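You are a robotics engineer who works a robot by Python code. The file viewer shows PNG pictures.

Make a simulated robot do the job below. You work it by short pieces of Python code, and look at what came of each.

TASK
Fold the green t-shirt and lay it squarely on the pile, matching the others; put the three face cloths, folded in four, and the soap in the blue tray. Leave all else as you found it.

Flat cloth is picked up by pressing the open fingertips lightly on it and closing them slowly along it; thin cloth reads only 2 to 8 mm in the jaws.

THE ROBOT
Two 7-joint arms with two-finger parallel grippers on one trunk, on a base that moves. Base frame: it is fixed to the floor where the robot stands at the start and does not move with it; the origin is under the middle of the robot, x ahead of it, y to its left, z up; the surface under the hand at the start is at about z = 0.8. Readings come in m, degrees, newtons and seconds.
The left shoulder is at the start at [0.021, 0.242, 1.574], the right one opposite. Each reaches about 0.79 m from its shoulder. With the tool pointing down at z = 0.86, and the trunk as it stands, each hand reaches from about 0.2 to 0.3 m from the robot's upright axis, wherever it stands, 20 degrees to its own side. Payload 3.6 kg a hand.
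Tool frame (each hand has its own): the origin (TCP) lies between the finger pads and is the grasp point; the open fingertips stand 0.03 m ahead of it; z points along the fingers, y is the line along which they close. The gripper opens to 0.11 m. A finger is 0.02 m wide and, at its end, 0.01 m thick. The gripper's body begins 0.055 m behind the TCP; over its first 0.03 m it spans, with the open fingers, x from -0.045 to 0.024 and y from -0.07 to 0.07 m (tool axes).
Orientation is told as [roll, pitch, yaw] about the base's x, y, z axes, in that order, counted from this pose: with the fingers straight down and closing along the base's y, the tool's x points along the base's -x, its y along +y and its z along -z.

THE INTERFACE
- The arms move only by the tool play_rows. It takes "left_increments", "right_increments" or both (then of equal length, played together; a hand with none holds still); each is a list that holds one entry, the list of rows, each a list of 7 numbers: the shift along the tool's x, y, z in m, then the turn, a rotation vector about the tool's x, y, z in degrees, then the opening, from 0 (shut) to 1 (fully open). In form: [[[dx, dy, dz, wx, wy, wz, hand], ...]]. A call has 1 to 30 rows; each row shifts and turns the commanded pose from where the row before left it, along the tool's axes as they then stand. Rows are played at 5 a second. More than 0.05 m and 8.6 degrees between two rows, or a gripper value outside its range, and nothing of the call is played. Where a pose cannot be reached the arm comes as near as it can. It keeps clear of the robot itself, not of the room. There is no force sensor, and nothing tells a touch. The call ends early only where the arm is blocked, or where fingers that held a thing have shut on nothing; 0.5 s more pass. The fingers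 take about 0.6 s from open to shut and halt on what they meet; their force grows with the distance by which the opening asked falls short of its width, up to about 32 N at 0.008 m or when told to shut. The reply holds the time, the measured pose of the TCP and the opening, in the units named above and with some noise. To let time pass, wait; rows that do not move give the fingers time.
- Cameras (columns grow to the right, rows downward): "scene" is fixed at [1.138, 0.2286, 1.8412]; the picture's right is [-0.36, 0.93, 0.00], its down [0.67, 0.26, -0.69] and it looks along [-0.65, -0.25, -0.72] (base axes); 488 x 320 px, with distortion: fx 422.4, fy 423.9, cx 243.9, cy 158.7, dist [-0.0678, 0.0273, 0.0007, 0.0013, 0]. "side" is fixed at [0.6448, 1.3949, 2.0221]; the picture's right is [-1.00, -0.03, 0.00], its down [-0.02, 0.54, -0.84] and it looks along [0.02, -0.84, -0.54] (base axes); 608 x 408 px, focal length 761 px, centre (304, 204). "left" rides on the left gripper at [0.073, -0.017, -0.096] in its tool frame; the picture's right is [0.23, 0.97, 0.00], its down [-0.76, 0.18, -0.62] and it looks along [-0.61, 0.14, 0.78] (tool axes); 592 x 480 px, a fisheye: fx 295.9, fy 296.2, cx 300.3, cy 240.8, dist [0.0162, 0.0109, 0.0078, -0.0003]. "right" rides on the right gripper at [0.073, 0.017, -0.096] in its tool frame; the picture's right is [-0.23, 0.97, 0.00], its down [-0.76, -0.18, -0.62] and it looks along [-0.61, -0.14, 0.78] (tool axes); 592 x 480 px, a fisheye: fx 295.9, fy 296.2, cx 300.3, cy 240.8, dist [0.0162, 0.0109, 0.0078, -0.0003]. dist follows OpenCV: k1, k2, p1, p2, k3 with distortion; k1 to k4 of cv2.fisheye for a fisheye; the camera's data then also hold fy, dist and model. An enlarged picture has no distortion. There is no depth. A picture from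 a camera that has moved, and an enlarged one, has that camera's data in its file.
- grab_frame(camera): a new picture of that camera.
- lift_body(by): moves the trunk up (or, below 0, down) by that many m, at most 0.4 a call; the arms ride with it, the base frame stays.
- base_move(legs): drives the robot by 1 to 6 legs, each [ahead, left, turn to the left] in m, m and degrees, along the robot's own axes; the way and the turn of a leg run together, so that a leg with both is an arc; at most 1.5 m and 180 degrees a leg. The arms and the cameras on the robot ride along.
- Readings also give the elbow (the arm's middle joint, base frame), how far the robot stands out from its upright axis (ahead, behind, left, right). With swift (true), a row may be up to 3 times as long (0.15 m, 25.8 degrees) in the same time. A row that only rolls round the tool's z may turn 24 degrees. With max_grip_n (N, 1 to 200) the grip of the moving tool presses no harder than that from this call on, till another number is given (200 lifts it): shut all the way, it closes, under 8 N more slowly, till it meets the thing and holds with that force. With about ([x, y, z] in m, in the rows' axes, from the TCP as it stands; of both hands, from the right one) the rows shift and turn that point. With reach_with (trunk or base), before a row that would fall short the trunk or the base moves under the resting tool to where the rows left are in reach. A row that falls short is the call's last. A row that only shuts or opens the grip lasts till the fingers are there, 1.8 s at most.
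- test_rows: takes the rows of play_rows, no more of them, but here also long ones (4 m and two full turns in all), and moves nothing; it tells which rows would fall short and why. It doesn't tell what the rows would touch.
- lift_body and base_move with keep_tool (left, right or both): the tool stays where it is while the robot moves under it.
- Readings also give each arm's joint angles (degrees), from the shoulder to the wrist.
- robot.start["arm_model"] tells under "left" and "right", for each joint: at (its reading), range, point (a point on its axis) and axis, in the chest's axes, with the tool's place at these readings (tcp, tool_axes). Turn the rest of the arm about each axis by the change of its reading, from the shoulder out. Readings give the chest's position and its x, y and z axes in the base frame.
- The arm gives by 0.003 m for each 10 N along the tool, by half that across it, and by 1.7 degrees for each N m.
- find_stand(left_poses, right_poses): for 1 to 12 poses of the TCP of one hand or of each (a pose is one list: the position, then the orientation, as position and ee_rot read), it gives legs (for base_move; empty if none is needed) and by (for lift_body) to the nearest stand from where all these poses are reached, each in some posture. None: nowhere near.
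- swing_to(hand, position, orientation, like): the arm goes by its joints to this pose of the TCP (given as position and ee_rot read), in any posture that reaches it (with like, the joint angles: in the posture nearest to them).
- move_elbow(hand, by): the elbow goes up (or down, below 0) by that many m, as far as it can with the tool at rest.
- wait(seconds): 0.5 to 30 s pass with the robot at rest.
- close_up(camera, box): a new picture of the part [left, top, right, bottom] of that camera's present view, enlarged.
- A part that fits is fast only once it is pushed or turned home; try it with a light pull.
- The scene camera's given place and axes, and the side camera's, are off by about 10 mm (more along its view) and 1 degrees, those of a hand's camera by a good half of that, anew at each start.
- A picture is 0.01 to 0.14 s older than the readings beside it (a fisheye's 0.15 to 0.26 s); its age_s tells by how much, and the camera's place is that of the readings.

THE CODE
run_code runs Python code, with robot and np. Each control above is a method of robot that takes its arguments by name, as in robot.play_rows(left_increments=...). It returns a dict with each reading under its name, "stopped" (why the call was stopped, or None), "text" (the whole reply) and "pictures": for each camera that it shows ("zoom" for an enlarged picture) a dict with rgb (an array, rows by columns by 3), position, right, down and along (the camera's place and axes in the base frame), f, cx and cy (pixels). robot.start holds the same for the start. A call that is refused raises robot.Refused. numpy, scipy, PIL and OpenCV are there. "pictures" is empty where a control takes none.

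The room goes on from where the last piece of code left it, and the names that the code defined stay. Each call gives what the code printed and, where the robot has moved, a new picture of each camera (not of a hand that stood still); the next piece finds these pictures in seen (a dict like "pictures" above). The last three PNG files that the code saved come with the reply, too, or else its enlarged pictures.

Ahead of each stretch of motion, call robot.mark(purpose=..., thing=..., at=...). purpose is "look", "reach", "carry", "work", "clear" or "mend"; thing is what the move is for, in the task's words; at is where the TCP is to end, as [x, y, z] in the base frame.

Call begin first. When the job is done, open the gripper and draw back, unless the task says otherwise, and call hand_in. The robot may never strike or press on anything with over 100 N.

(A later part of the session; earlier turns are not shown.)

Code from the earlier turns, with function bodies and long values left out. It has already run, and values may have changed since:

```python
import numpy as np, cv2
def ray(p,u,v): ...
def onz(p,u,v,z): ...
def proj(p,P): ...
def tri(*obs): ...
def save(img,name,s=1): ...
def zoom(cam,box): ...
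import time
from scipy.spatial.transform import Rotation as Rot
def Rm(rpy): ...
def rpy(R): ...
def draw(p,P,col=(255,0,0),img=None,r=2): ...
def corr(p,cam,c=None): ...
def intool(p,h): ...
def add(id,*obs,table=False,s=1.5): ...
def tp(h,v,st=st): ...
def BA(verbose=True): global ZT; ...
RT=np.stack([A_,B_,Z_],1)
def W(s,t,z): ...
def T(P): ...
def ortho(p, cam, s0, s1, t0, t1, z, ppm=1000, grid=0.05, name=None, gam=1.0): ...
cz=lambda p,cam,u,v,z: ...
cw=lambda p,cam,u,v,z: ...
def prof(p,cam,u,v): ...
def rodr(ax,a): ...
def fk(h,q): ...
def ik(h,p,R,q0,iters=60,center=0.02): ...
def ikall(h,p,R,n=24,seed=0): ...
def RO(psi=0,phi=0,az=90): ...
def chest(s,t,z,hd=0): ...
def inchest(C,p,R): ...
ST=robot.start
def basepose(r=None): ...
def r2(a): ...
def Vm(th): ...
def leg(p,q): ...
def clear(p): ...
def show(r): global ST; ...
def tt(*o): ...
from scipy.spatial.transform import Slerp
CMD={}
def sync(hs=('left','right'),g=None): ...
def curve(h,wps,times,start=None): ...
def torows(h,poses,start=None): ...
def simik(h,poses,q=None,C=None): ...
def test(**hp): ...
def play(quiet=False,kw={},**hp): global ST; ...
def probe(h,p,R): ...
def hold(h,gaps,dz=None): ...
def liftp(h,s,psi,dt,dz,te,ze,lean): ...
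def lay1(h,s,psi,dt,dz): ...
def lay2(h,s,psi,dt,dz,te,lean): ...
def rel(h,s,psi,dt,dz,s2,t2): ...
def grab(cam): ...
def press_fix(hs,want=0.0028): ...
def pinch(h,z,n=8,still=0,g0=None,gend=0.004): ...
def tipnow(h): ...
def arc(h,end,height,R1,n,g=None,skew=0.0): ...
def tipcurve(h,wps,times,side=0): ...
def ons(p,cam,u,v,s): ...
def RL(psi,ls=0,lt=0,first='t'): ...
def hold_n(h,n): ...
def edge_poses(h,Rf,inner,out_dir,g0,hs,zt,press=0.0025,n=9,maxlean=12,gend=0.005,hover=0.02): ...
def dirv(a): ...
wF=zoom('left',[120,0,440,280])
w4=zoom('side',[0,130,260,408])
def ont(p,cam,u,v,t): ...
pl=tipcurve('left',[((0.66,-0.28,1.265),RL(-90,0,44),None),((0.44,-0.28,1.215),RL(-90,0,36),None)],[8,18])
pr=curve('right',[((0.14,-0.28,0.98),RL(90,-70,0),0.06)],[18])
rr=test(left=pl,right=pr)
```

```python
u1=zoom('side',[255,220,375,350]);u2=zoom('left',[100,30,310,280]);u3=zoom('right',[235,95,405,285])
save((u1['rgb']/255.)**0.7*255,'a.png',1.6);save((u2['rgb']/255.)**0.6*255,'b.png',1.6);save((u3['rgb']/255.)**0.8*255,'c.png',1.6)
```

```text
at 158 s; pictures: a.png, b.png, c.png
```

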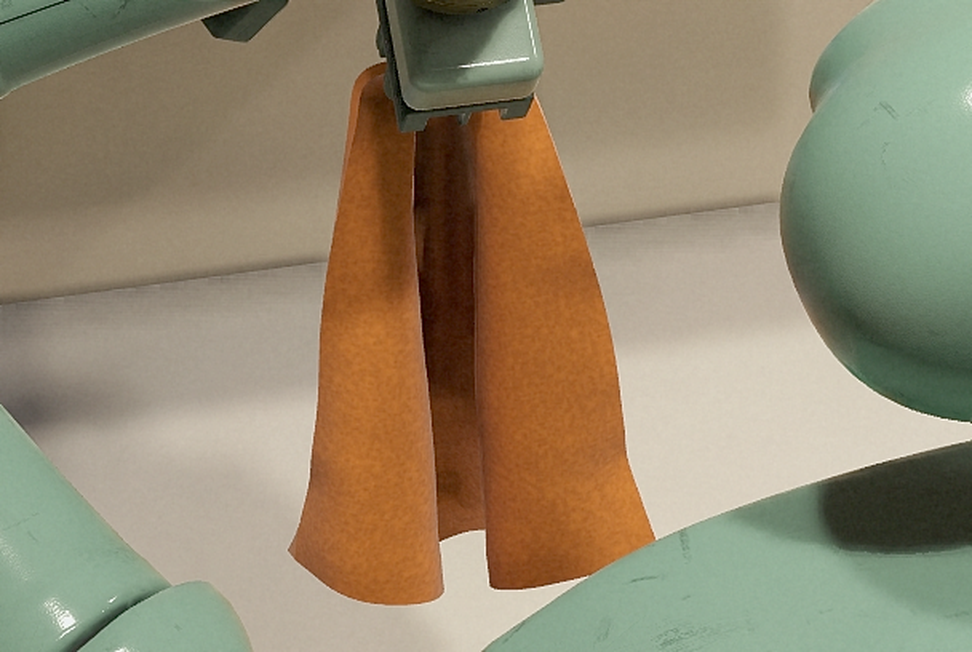

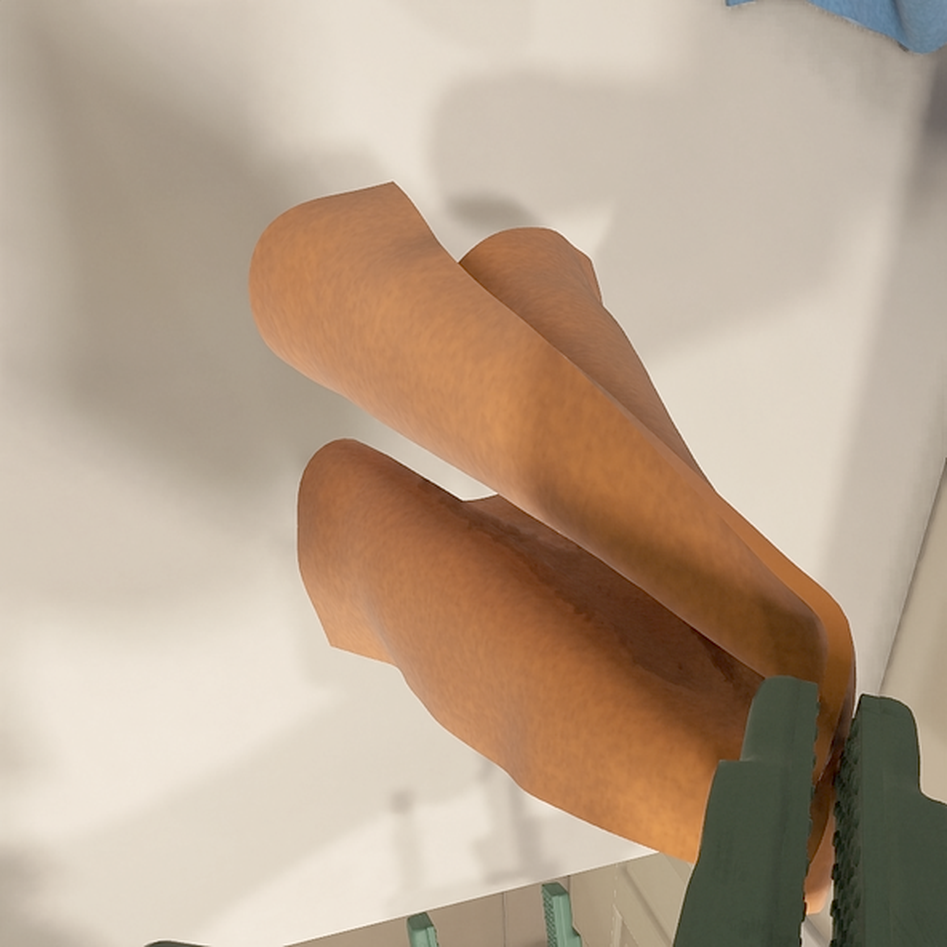

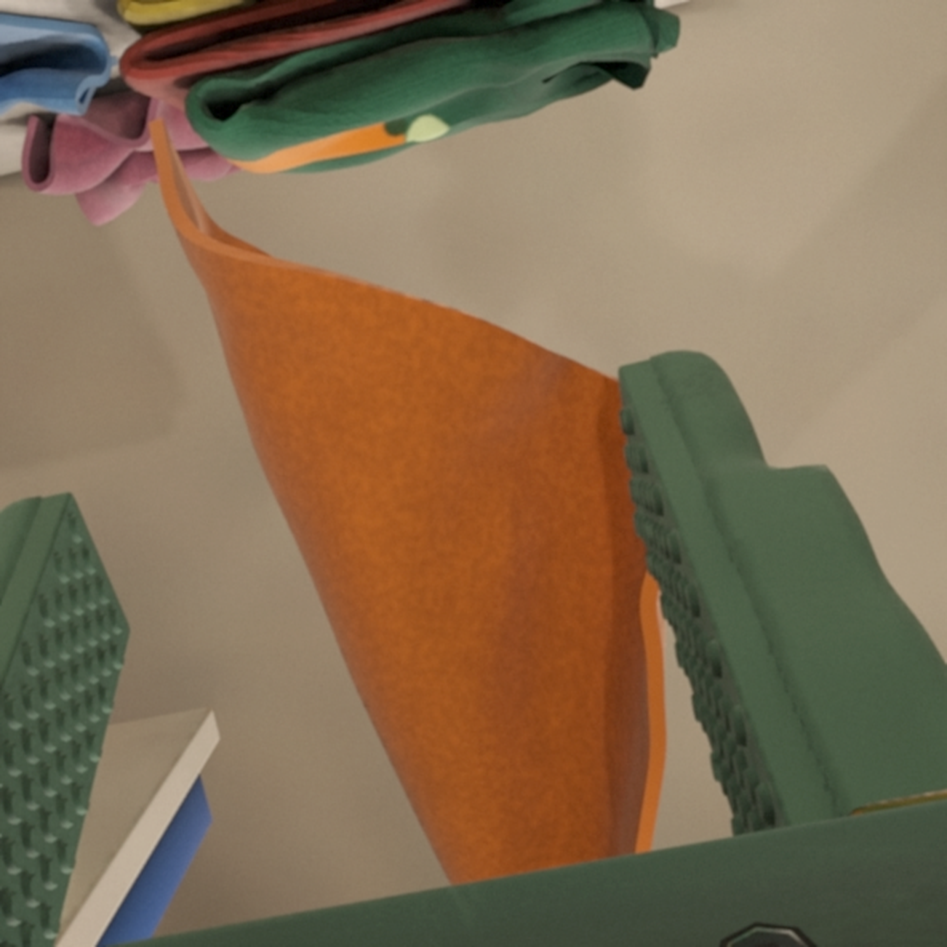

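```python
robot.wait(seconds=3)
def omask(im):
    h=cv2.cvtColor(im,cv2.COLOR_RGB2HSV);return (h[...,0]>5)&(h[...,0]<20)&(h[...,1]>150)&(h[...,2]>60)
for i in range(4):
    g=grab('side');m=omask(g['rgb']);m[:240]=0;m[345:]=0;m[:,:260]=0;m[:,360:]=0;y,x=np.nonzero(m);print(x.mean().round(1),y.mean().round(1),x.max());time.sleep(0.15)
u1=zoom('side',[255,220,375,350]);u2=zoom('left',[100,30,310,280]);u3=zoom('right',[235,95,405,285])
save((u1['rgb']/255.)**0.7*255,'a.png',1.6);save((u2['rgb']/255.)**0.6*255,'b.png',1.6);save((u3['rgb']/255.)**0.8*255,'c.png',1.6)
```

```text
310.2 296.1 347
310.2 296.0 347
310.2 296.1 347
310.2 296.0 347
at 163 s; pictures: scene, side, a.png, b.png, c.png
```

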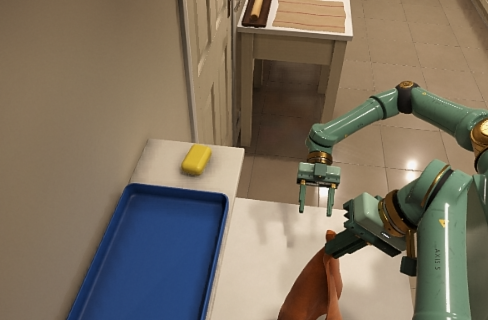

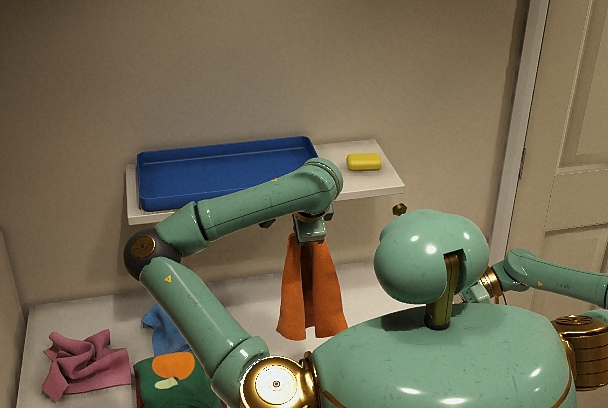

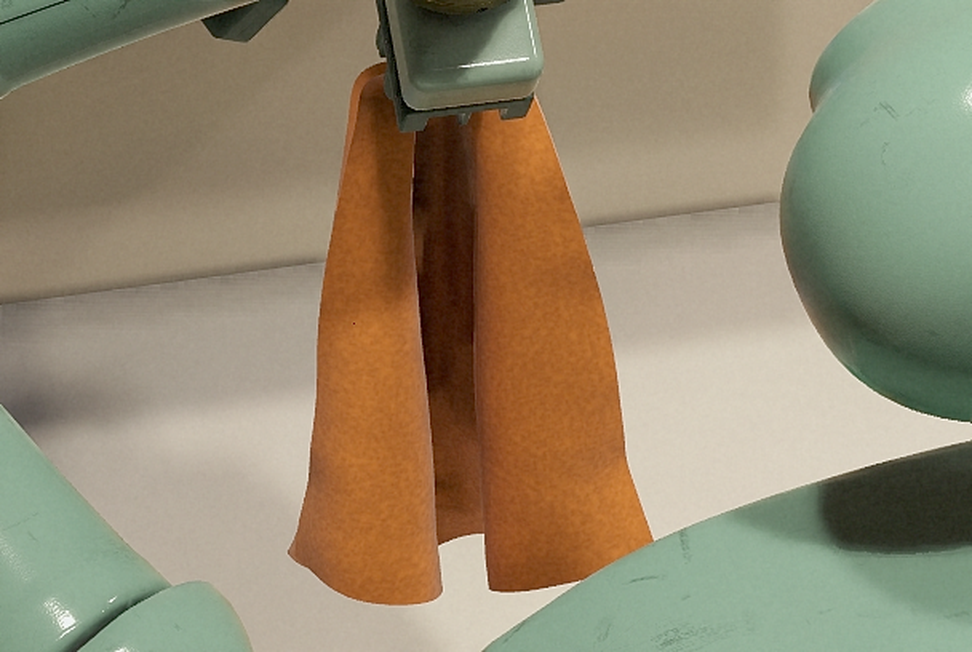

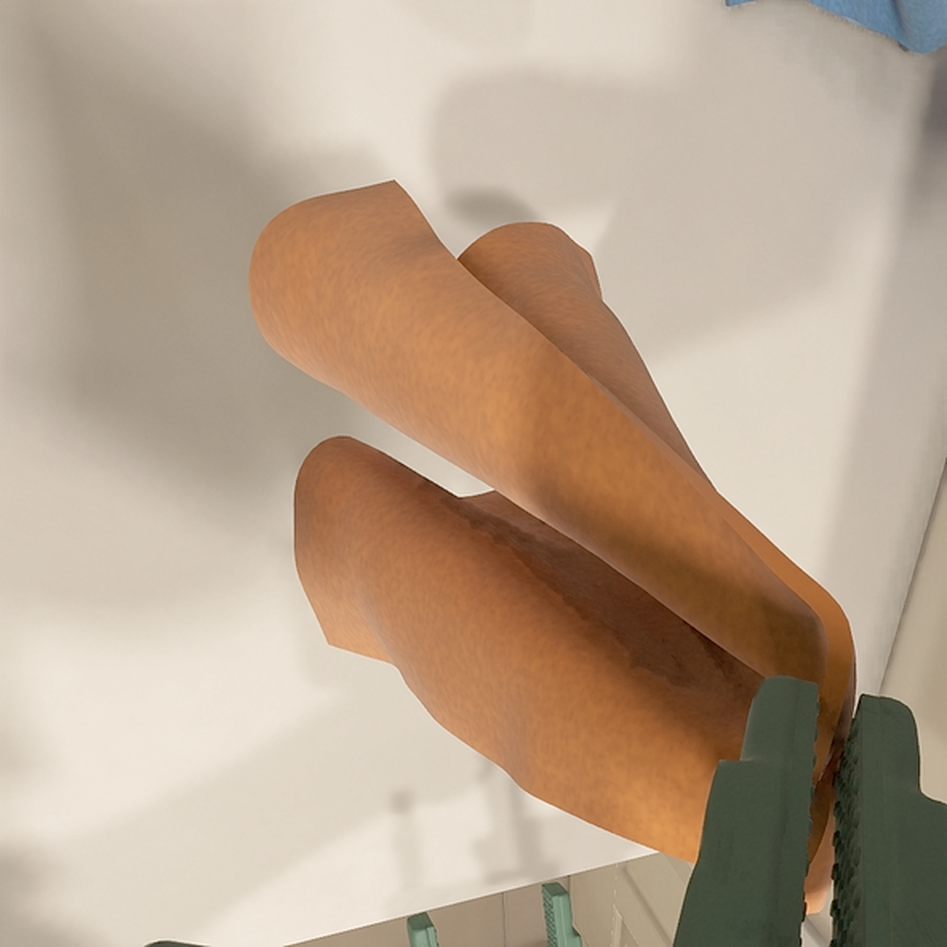

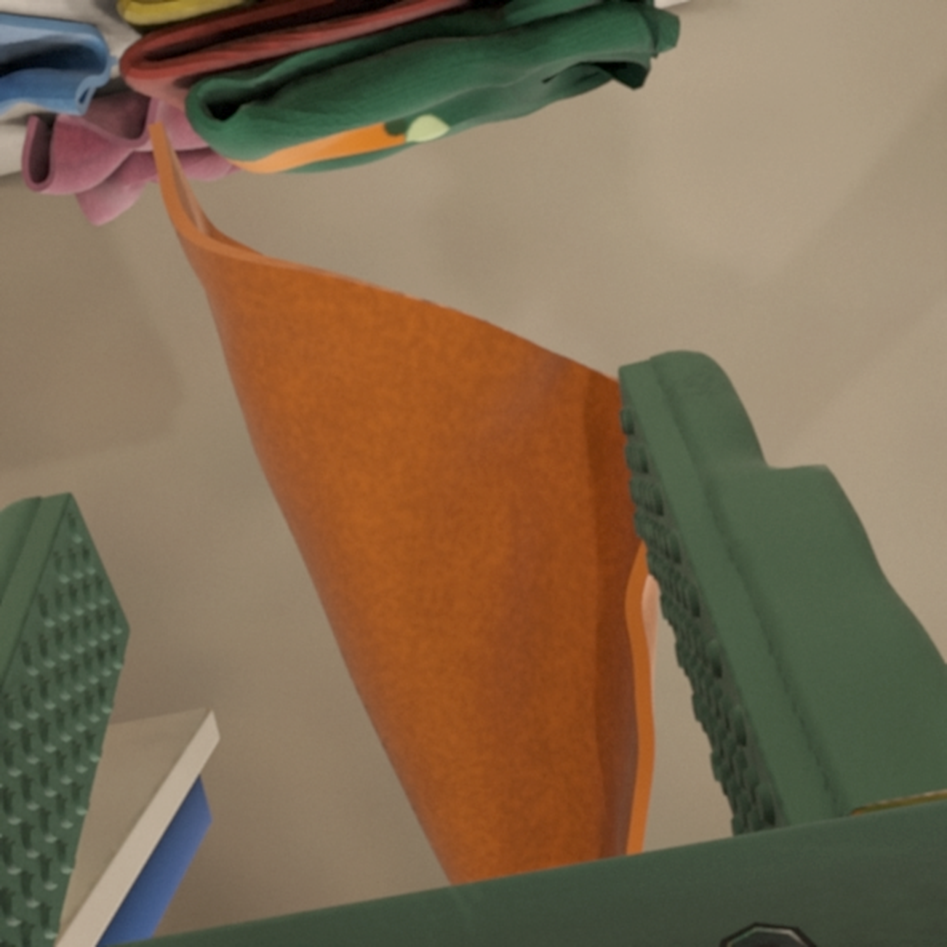

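```python
k=1.6
A3,e=tt(('side',u1,661/k,565/k),('left',u2,328/k,644/k));print('A',A3,e,proj(corr(u3,'right'),W(*A3))*k)
print('D',*tt(('side',u1,287/k,552/k),('left',u2,395/k,180/k)))
print('B',*tt(('right',u3,156/k,125/k),('left',u2,592/k,257/k)))
print('edge kink',*tt(('side',u1,626/k,455/k),('left',u2,398/k,668/k)))
print('edge kink r',*tt(('right',u3,634/k,600/k),('left',u2,398/k,668/k)))
print('bottom',*tt(('side',u1,492/k,590/k),('left',u2,335/k,436/k)))
print('tip',tipnow('left'))
```

```text
A [ 0.3441 -0.2314  0.9817] [0.0001, 0.0001] [[626.5986 388.892 ]]
D [ 0.4924 -0.2674  0.9856] [0.001, 0.001]
B [ 0.4767 -0.359   0.8869] [0.0083, 0.0083]
edge kink [ 0.3569 -0.246   1.0291] [0.0008, 0.0008]
edge kink r [ 0.3629 -0.2401  1.0379] [0.004, 0.004]
bottom [ 0.4131 -0.2456  0.968 ] [0.0022, 0.0022]
tip [ 0.44  -0.28   1.215]
at 163 s; pictures: none, as the robot has not moved
```

```python
robot.mark(purpose='reach',thing='orange face cloth',at=W(0.343,-0.235,0.994).tolist())
pr=tipcurve('right',[((0.27,-0.238,1.0),RL(90,-76,0),0.05),((0.325,-0.235,0.998),None,None)],[7,11])
rr=test(right=pr)
if 'every row' in rr['text']: r=play(right=pr)
u3=zoom('right',[200,60,420,285]);u2=zoom('left',[80,100,260,280]);u1=zoom('side',[290,270,400,350])
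save((u3['rgb']/255.)**0.8*255,'c.png',1.6);save((u2['rgb']/255.)**0.6*255,'b.png',1.6)
print(proj(corr(u3,'right'),W(*A3))*1.6)
```

```text
every row is in reach
t 165.6 stopped None base [  0.316   0.182 -90.15 ] chest z 1.1935
  left [ 0.4389 -0.2622  1.2378] rot [36.2, 0.4, -165.9] gap 0.0062 q [118.9, 35.0, -70.8, 120.8, 133.5, -133.6, 42.3] elb [ 0.71 -0.14  1.3 ]
  right [ 0.2962 -0.2345  1.0041] rot [-0.9, -76.0, 15.0] gap 0.0511 q [63.7, 46.6, -74.8, 114.3, 133.9, -33.5, -55.6] elb [-0.14 -0.08  1.06]
  err right [ 0.3  0.5 -1.2] mm [-0.2 -0.  -0. ] gap 0.0511
[[421.1974 459.8875]]
at 166 s; pictures: scene, right, side, c.png, b.png
```

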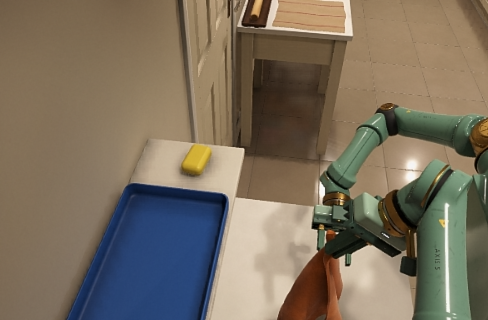

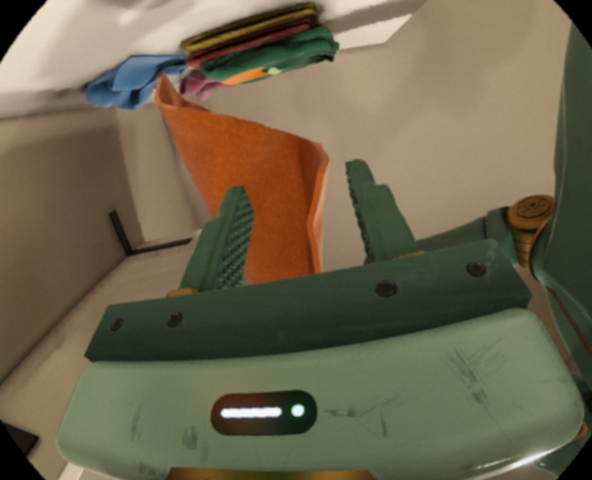

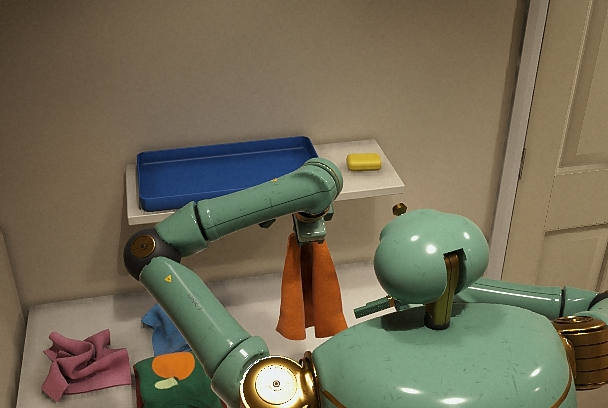

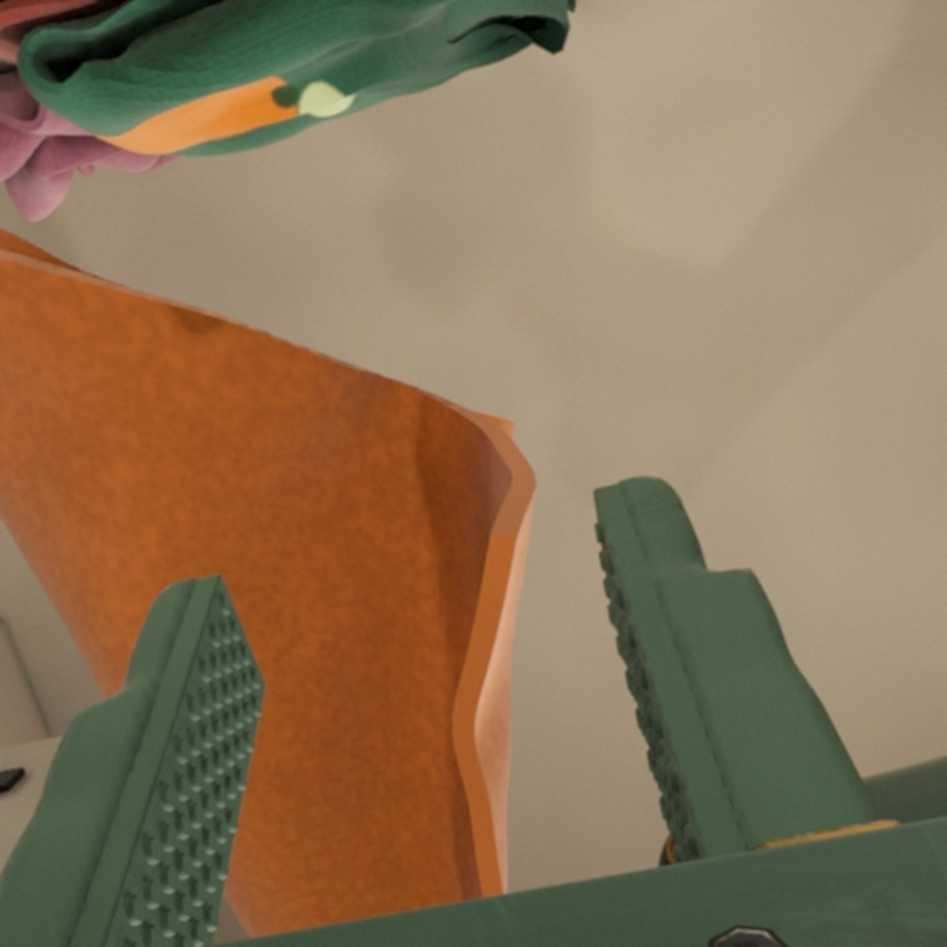

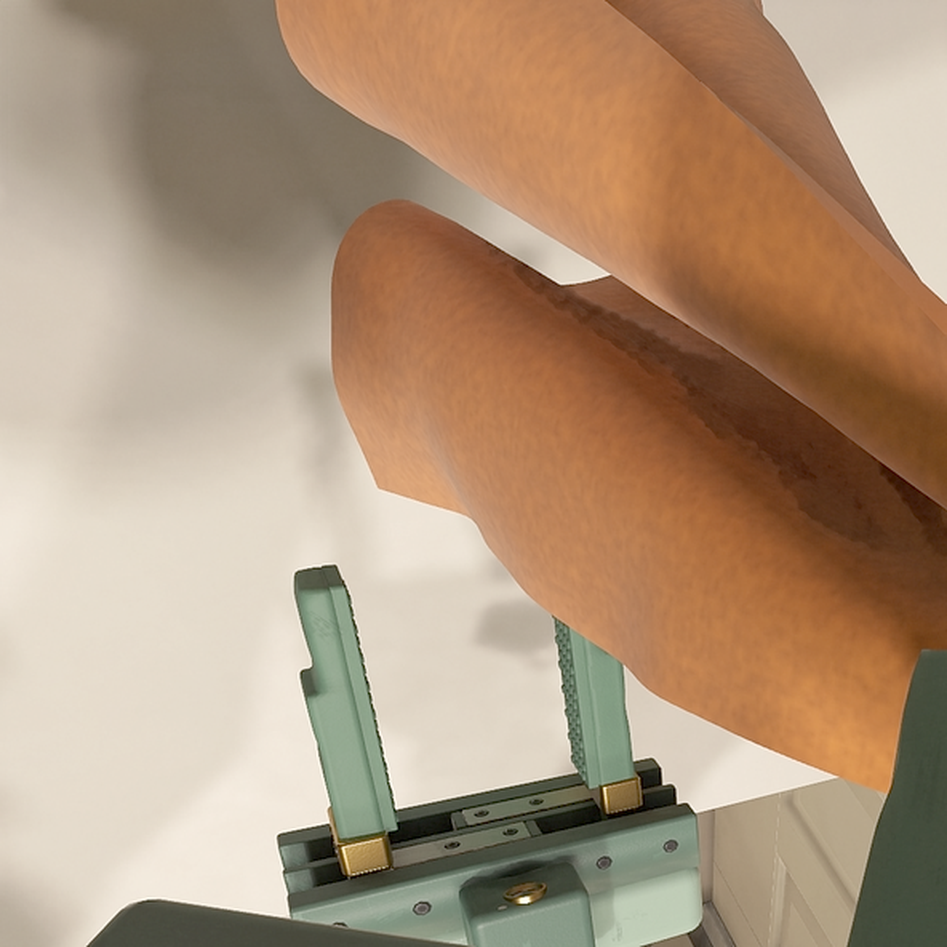

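```python
X,e=tt(('right',u3,503/k,535/k),('left',u2,379/k,489/k));print(X,e)
Xr=ons(u3,'right',503/k,535/k,0.346);print(Xr)
# where the left camera sees the right hand's near fingertip, against its told place
ft=tp('right',(0,0,0),ST)+Rm(ST['right_ee_rot'])@np.array([-0.0095,0.0255,0.03]);print(T(ft),proj(corr(u2,'left'),ft)*k)
```

```text
[ 0.3531 -0.2257  0.9981] [0.0038, 0.0038]
[ 0.346  -0.2217  0.9959]
[ 0.3276 -0.209   1.006 ] [[308.3688 597.1961]]
at 166 s; pictures: none, as the robot has not moved
```

```python
pr=tipcurve('right',[((0.369,-0.226,1.001),None,0.04),(None,None,0.0),(None,None,0.0)],[5,6,7])
r=play(right=pr)
u3=zoom('right',[200,60,420,285]);u2=zoom('left',[80,100,260,280])
save((u3['rgb']/255.)**0.8*255,'c.png',1.3);save((u2['rgb']/255.)**0.6*255,'b.png',1.3)
```

```text
t 167.7 stopped None base [  0.316   0.182 -90.15 ] chest z 1.1936
  left [ 0.4389 -0.2622  1.2377] rot [36.2, 0.3, -165.9] gap 0.0062 q [118.9, 35.0, -70.8, 120.8, 133.5, -133.6, 42.3] elb [ 0.71 -0.14  1.3 ]
  right [ 0.3403 -0.2257  1.0069] rot [-0.5, -76.0, 14.7] gap 0.0026 q [68.2, 40.6, -80.8, 114.8, 123.6, -25.9, -47.7] elb [-0.11 -0.11  1.07]
  err right [ 0.4  0.3 -1.4] mm [-0.1 -0.   0.1] gap 0.0026
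at 168 s; pictures: scene, right, side, c.png, b.png
```

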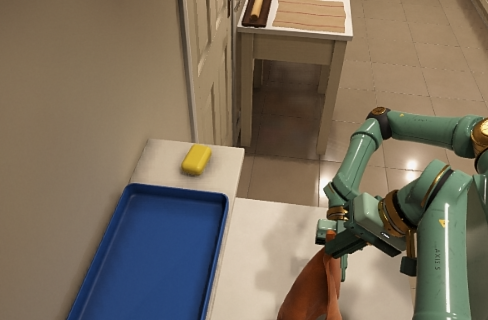

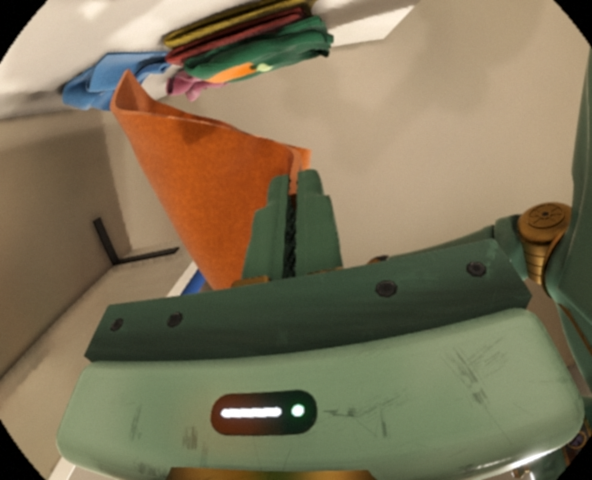

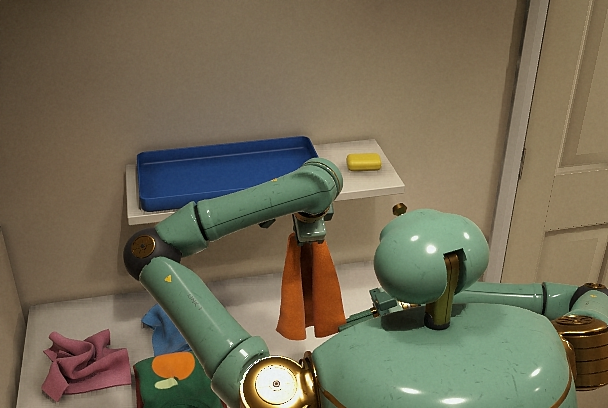

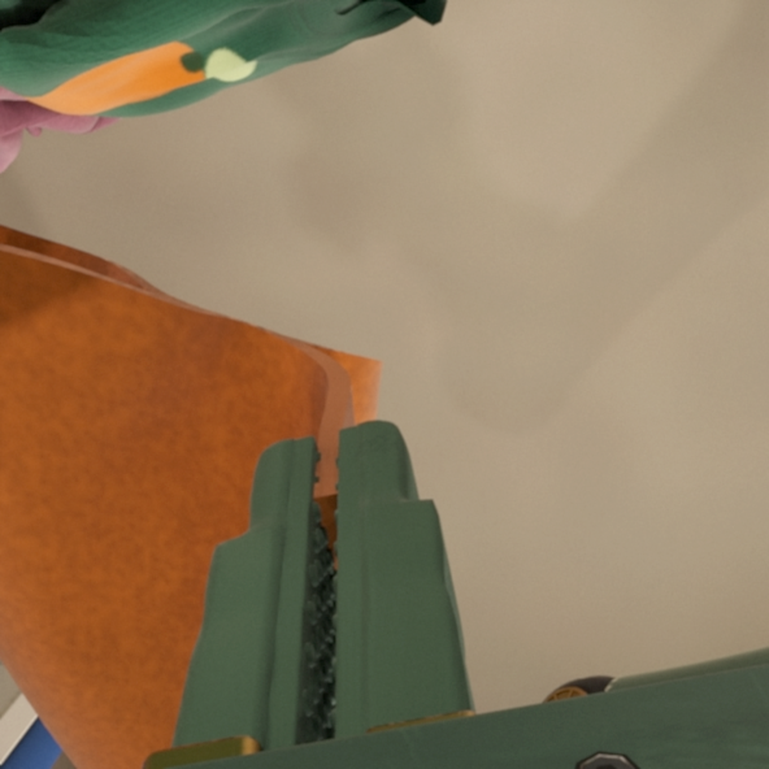

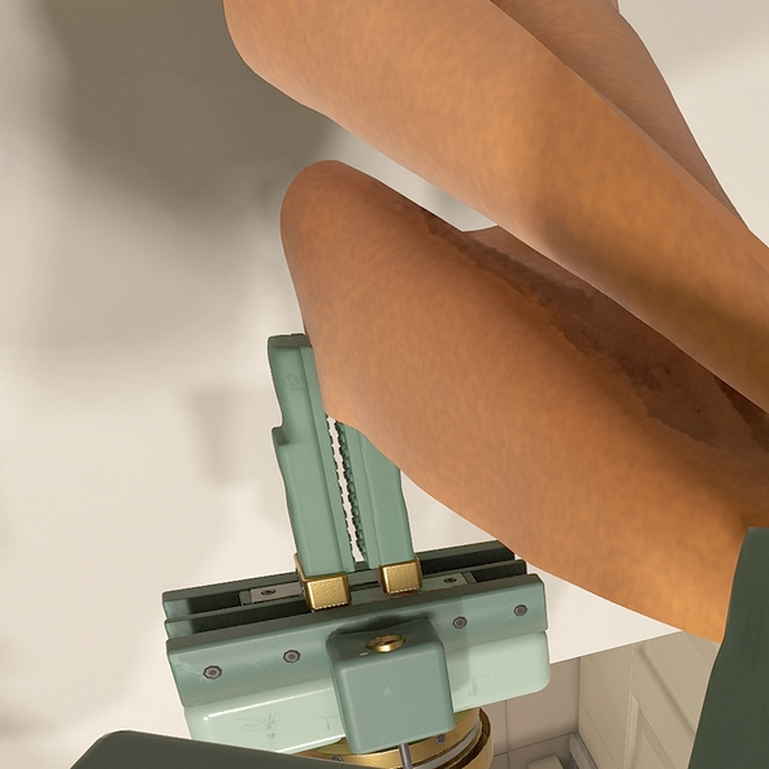

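```python
def spread(L1,R1,RL1,RR1,n=18):
    l0,r0=tipnow('left'),tipnow('right');L1=np.array(L1);R1=np.array(R1)
    v0,v1=r0-l0,R1-L1;a=np.arccos(v0@v1/np.linalg.norm(v0)/np.linalg.norm(v1))
    sl=Slerp([0,1],Rot.from_matrix([CMD['left'][1],RL1]));sr=Slerp([0,1],Rot.from_matrix([CMD['right'][1],RR1]));pl=[];pr=[]
    for i in range(1,n+1):
        u=i/n;u=0.4*u+0.6*(3*u*u-2*u**3)
        v=(np.sin((1-u)*a)*v0+np.sin(u*a)*v1)/np.sin(a)
        l=l0+(L1-l0)*np.array([u,u,u**2.2]);Rl=sl(u).as_matrix();Rr=sr(u).as_matrix()
        pl.append((W(*l)-0.03*Rl[:,2],Rl,0.));pr.append((W(*(l+v))-0.03*Rr[:,2],Rr,0.))
    return pl,pr
robot.mark(purpose='work',thing='orange face cloth',at=W(0.2,-0.31,1.12).tolist())
pl,pr=spread((0.435,-0.31,1.10),(0.20,-0.31,1.093),RL(-90,30,15),RL(90,-8,15),20)
rr=test(left=pl,right=pr)
if 'every row' in rr['text']: r=play(left=pl,right=pr);robot.wait(seconds=1.5)
u1=zoom('side',[240,220,460,360]);w1=zoom('scene',[200,120,420,320])
```

```text
every row is in reach
t 172.3 stopped None base [  0.316   0.182 -90.15 ] chest z 1.1937
  left [ 0.4486 -0.3026  1.1239] rot [15.4, -29.7, -166.1] gap 0.006 q [78.7, 42.8, -46.8, 114.9, 120.6, -108.9, 14.6] elb [ 0.75 -0.13  1.13]
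  right [ 0.1968 -0.3025  1.121 ] rot [-14.8, -8.0, 14.2] gap 0.0026 q [128.3, 35.7, -106.1, 109.5, 126.9, -85.4, 7.0] elb [-0.09 -0.12  1.32]
  err left [-0.8 -0.3 -1.2] mm [-0.3 -0.3 -0.1] gap 0.006
  err right [ 0.9 -0.3 -0.7] mm [0.2 0.  0.1] gap 0.0026
at 174 s; pictures: scene, right, left, side, 243_zoom.png, 244_zoom.png
```

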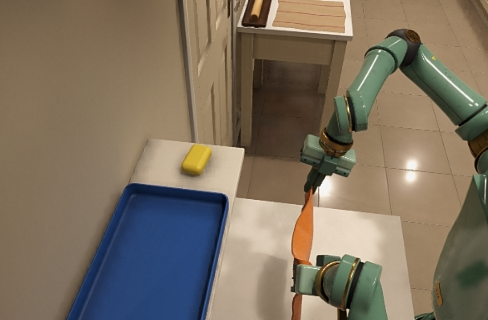

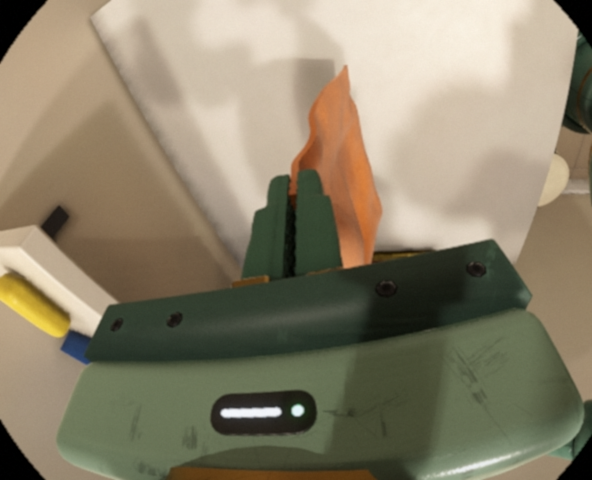

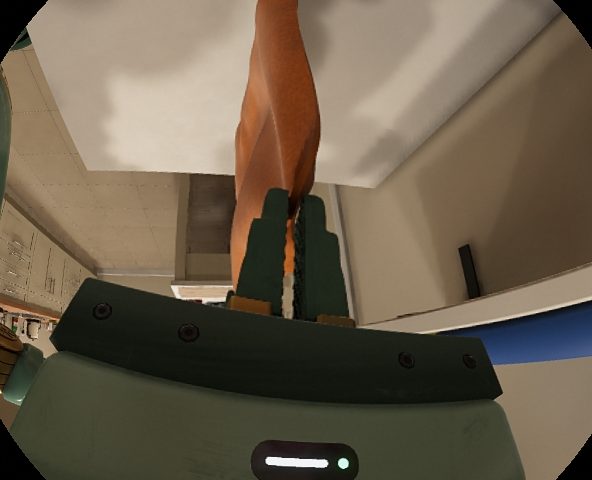

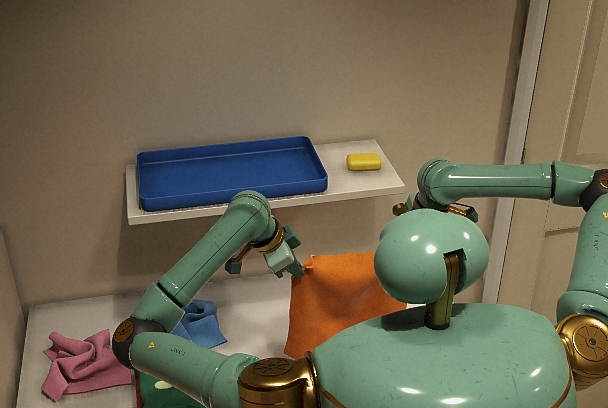

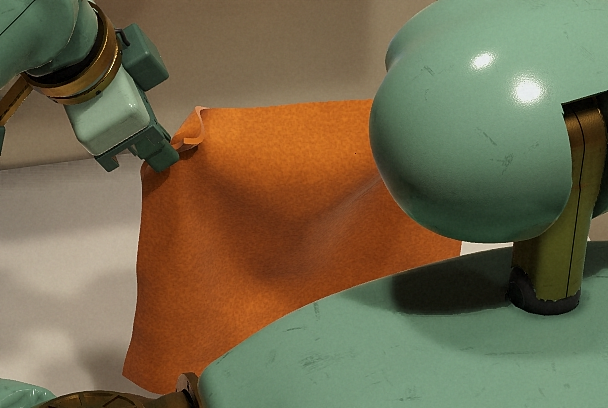

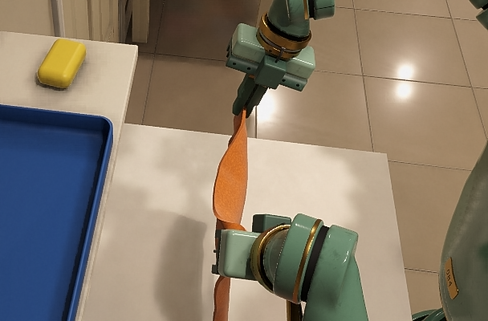

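```python
print([ont(u1,'side',u,v,-0.31).round(3) for u,v in [(122,373),(141,180),(136,270),(205,109),(370,100),(462,245)]])
Rp=seen['right']
for z in (0.83,0.84,0.85): print(cz(Rp,'right',346,66,z))
print(*tt(('right',Rp,381,212),('side',u1,122,373)))
```

```text
[array([ 0.466, -0.31 ,  0.883]), array([ 0.449, -0.31 ,  1.071]), array([ 0.454, -0.31 ,  0.986]), array([ 0.401, -0.31 ,  1.128]), array([ 0.276, -0.31 ,  1.116]), array([ 0.193, -0.31 ,  0.963])]
[ 0.2158 -0.3088  0.83  ]
[ 0.213  -0.3075  0.84  ]
[ 0.2102 -0.3061  0.85  ]
[ 0.4551 -0.302   0.868 ] [0.0195, 0.0195]
at 174 s; pictures: none, as the robot has not moved
```

```python
def zlay(h,s,psi,ls,dz,t0=-0.31):
    F=lambda lt,l=ls:RL(psi,l,lt,first='s')
    return tipcurve(h,[((s,t0,1.035+dz),F(12),None),((s,t0+0.04,0.985+dz),F(14),None),((s,t0+0.105,0.925+dz),F(6),None),((s,t0+0.09,0.892+dz),F(-12),None),((s,t0+0.048,0.85+dz),F(-28),None),((s,t0+0.026,0.83+dz),F(-35),None)],[6,9,14,17,21,25])
robot.mark(purpose='work',thing='orange face cloth',at=W(0.165,-0.30,0.85).tolist())
pl=zlay('left',0.405,-90,22,0.0);pr=zlay('right',0.167,90,-8,-0.004)
rr=test(left=pl,right=pr)
if 'every row' in rr['text']: r=play(left=pl,right=pr)
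w1=zoom('scene',[230,200,400,320]);u2=zoom('left',[100,40,420,300]);u3=zoom('right',[180,40,520,300])
```

```text
every row is in reach
t 179.5 stopped None base [  0.316   0.182 -90.15 ] chest z 1.1937
  left [ 0.4166 -0.3007  0.8516] rot [-36.5, -17.6, -152.6] gap 0.0058 q [65.2, 19.5, -64.4, 60.4, 136.8, -121.9, -3.7] elb [ 0.63 -0.15  1.04]
  right [ 0.163  -0.3013  0.8494] rot [35.0, -6.5, 9.8] gap 0.0026 q [87.3, 18.7, -109.7, 56.6, 155.8, -108.0, -21.1] elb [-0.   -0.18  1.12]
  err left [ 0.4 -0.7 -1.2] mm [-0.5 -0.4  0.4] gap 0.0058
  err right [ 0.2 -0.2 -0.9] mm [-0.3  0.1  0.2] gap 0.0026
at 180 s; pictures: scene, right, left, side, 248_zoom.png, 249_zoom.png, 250_zoom.png
```

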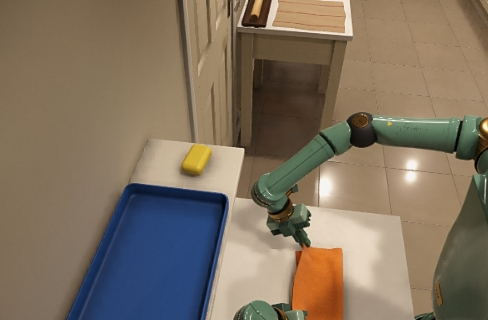

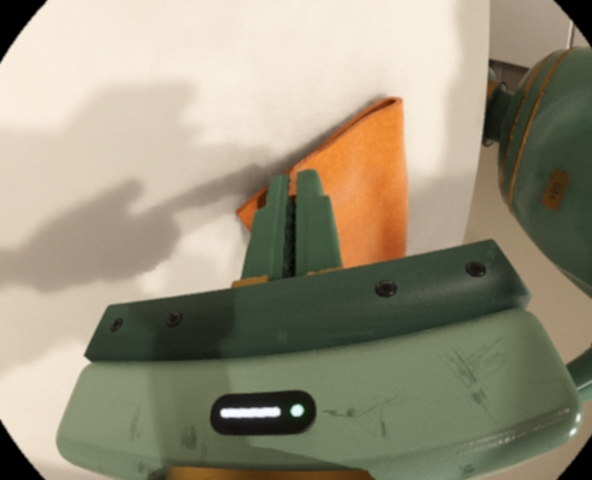

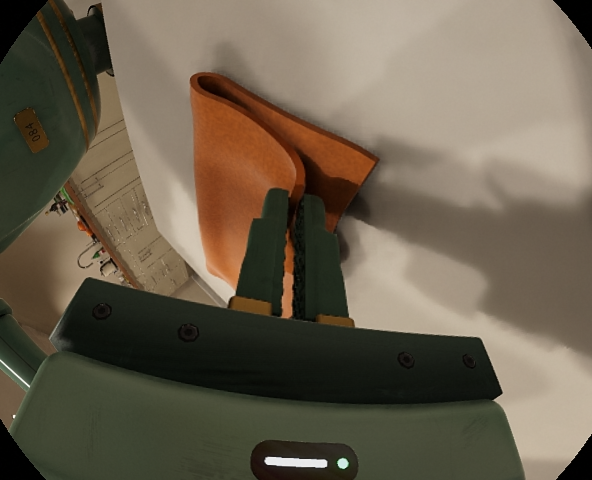

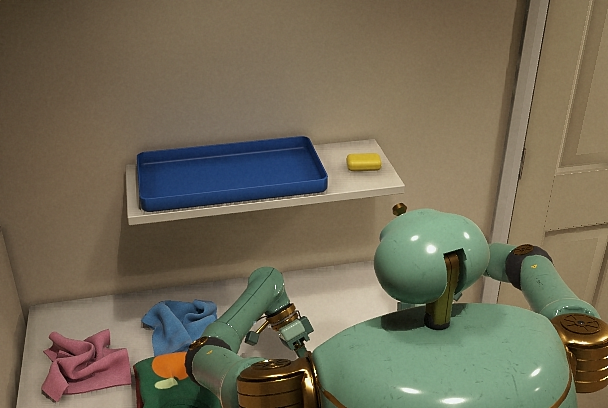

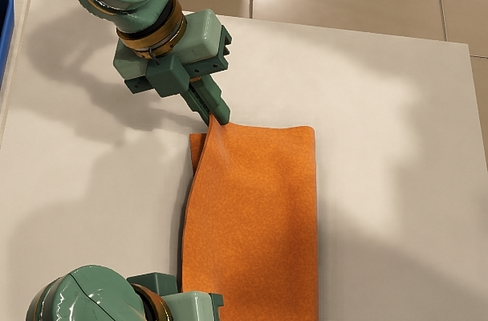

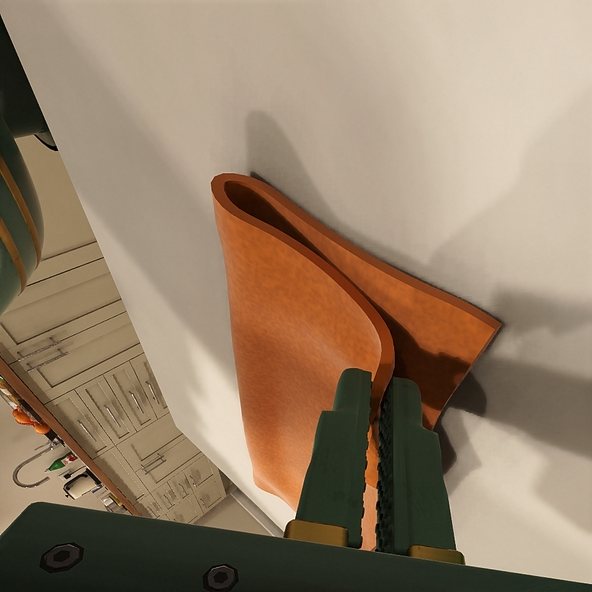

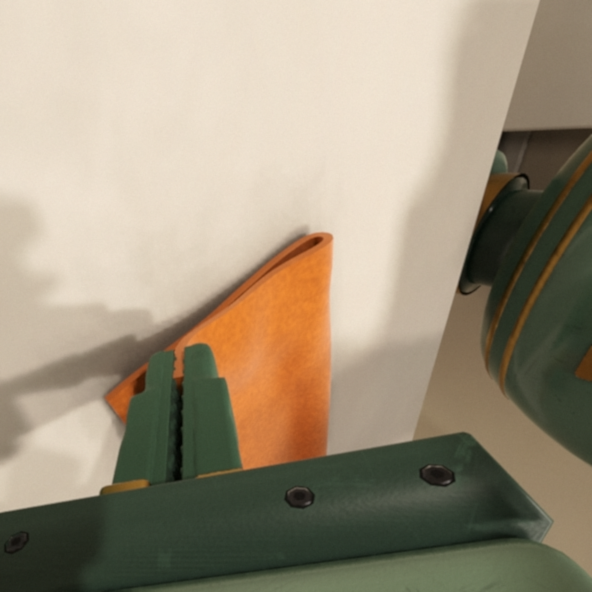

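```python
print('L corner',cz(u2,'left',503,323,0.806),'L fold',cz(u2,'left',213,185,0.813))
print('R corner',cz(u3,'right',104,398,0.802),'R fold',cz(u3,'right',333,238,0.808))
print('scene',cz(w1,'scene',189,135,0.803),cz(w1,'scene',315,135,0.81),cz(w1,'scene',319,310,0.81))
print(tipnow('left'),tipnow('right'))
```

```text
L corner [ 0.4445 -0.3071  0.806 ] L fold [ 0.4228 -0.1815  0.813 ]
R corner [ 0.1735 -0.3137  0.802 ] R fold [ 0.163 -0.174  0.808]
scene [ 0.1781 -0.3175  0.803 ] [ 0.1623 -0.1832  0.81  ] [ 0.3589 -0.1835  0.81  ]
[ 0.405 -0.284  0.83 ] [ 0.167 -0.284  0.826]
at 180 s; pictures: none, as the robot has not moved
```

```python
F=lambda psi,ls,lt:RL(psi,ls,lt,first='s')
pl=tipcurve('left',[((0.421,-0.286,0.826),None,None)],[4]);pr=tipcurve('right',[((0.185,-0.294,0.821),None,None)],[4])
r=play(left=pl,right=pr,quiet=True)
robot.mark(purpose='clear',thing='orange face cloth',at=W(0.44,-0.32,0.89).tolist())
pl=tipcurve('left',[((0.421,-0.281,0.829),F(-90,14,-20),0.02),((0.428,-0.292,0.820),F(-90,6,-6),None),((0.442,-0.315,0.818),F(-90,2,0),None),((0.44,-0.315,0.865),F(-90,0,0),0.03)],[3,6,10,14],side=(0,1,0))
pr=tipcurve('right',[((0.185,-0.294,0.824),None,0.016),((0.18,-0.322,0.848),F(90,-8,-25),None),((0.13,-0.31,0.90),F(90,-20,-5),0.04)],[3,8,14])
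rr=test(left=pl,right=pr)
if 'every row' in rr['text']: r=play(left=pl,right=pr)
w1=zoom('scene',[230,200,400,320]);u2=zoom('left',[60,40,420,300]);u3=zoom('right',[200,40,540,300])
```

```text
err left [-0.1 -0.9 -1.6] mm [-0.4 -0.4  0.3] gap 0.0058
  err right [ 0.1 -0.9 -0.6] mm [-0.4  0.1  0.2] gap 0.0026
every row is in reach
t 184.1 stopped None base [  0.316   0.182 -90.15 ] chest z 1.1936
  left [ 0.4404 -0.3357  0.8934] rot [0.1, 0.3, -165.6] gap 0.03 q [70.7, 26.0, -69.7, 88.4, 105.1, -118.7, 7.5] elb [ 0.67 -0.16  1.06]
  right [ 0.1194 -0.3131  0.9274] rot [5.3, -20.1, 12.4] gap 0.0401 q [84.8, 47.3, -86.7, 95.1, 123.5, -86.9, -19.8] elb [-0.14 -0.11  1.14]
  err left [ 0.4 -0.7 -1.6] mm [-0.1 -0.3  0.2] gap 0.03
  err right [-0.4 -0.6 -0.7] mm [-0.  -0.2  0.1] gap 0.0401
at 184 s; pictures: scene, right, left, side, 255_zoom.png, 256_zoom.png, 257_zoom.png
```

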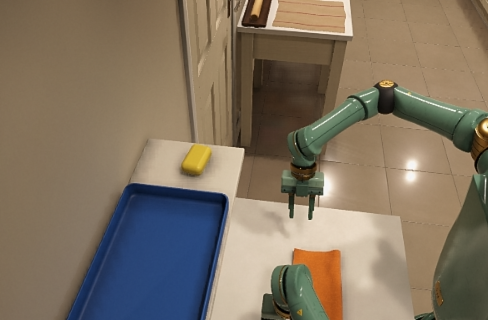

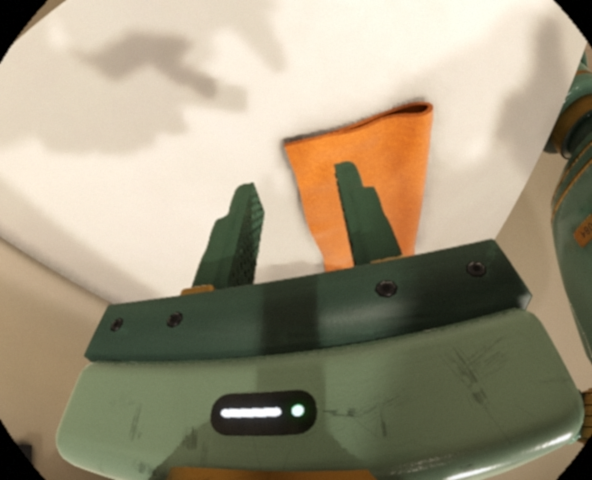

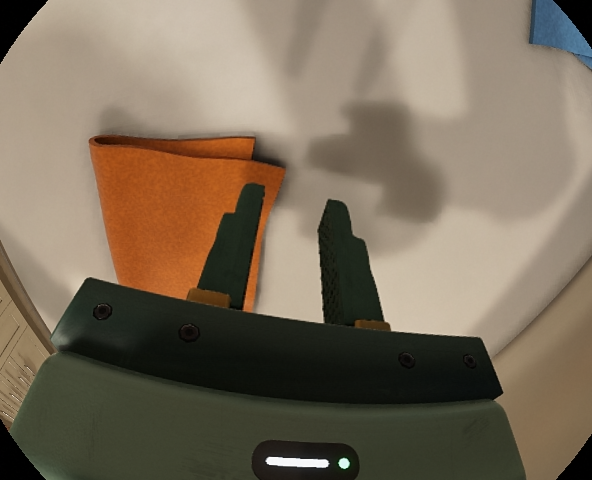

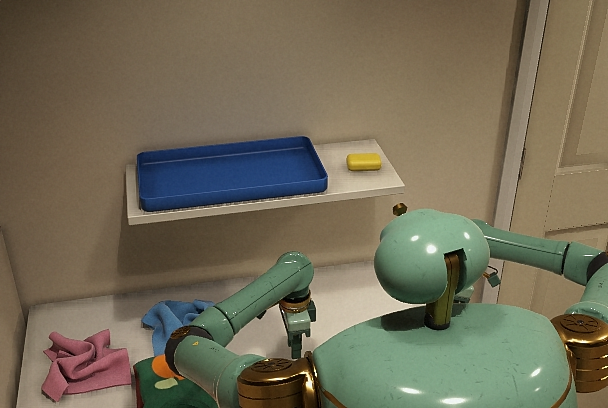

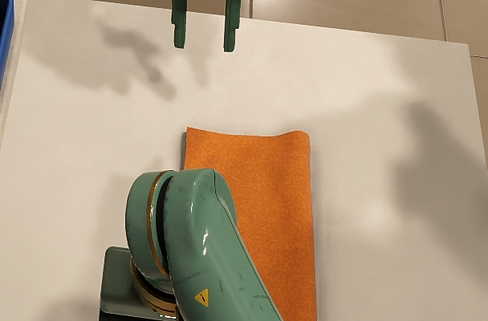

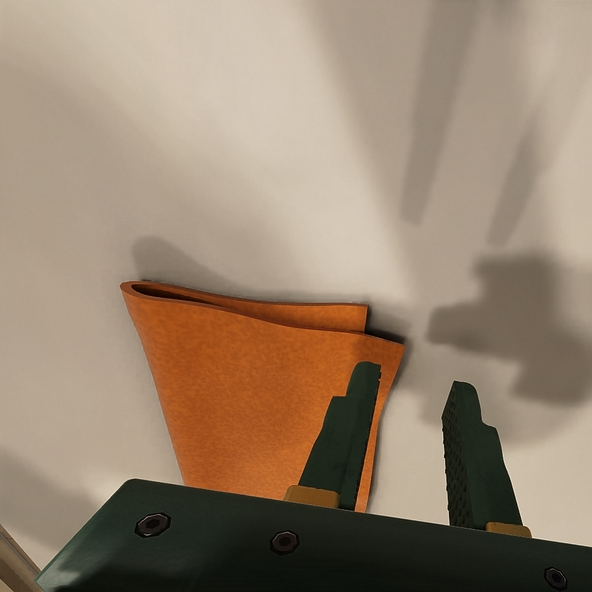

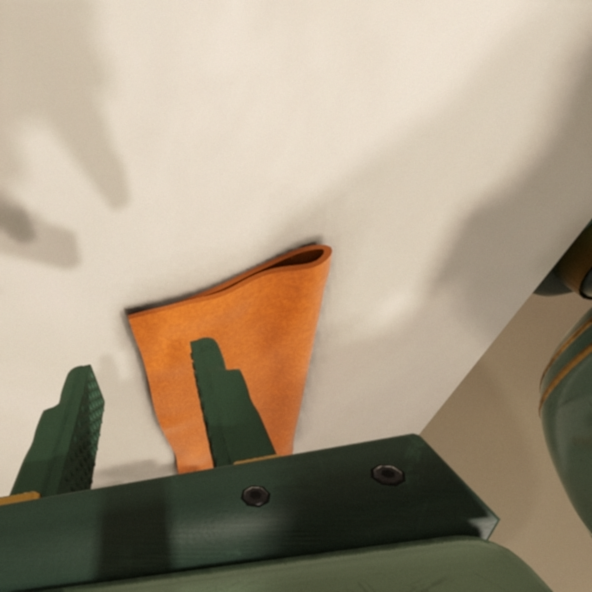

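```python
show(ST)
ortho(u2,'left',0.25,0.50,-0.37,-0.14,0.81,ppm=3000,grid=0.02,name='a.png',gam=0.7)
ortho(u3,'right',0.12,0.40,-0.37,-0.14,0.805,ppm=3000,grid=0.02,name='b.png',gam=0.9)
ortho(w1,'scene',0.12,0.40,-0.37,-0.14,0.807,ppm=3000,grid=0.02,name='c.png',gam=0.8);
```

```text
t 184.1 stopped None base [  0.316   0.182 -90.15 ] chest z 1.1936
  left [ 0.4404 -0.3357  0.8934] rot [0.1, 0.3, -165.6] gap 0.03 q [70.7, 26.0, -69.7, 88.4, 105.1, -118.7, 7.5] elb [ 0.67 -0.16  1.06]
  right [ 0.1194 -0.3131  0.9274] rot [5.3, -20.1, 12.4] gap 0.0401 q [84.8, 47.3, -86.7, 95.1, 123.5, -86.9, -19.8] elb [-0.14 -0.11  1.14]
at 184 s; pictures: a.png, b.png, c.png
```

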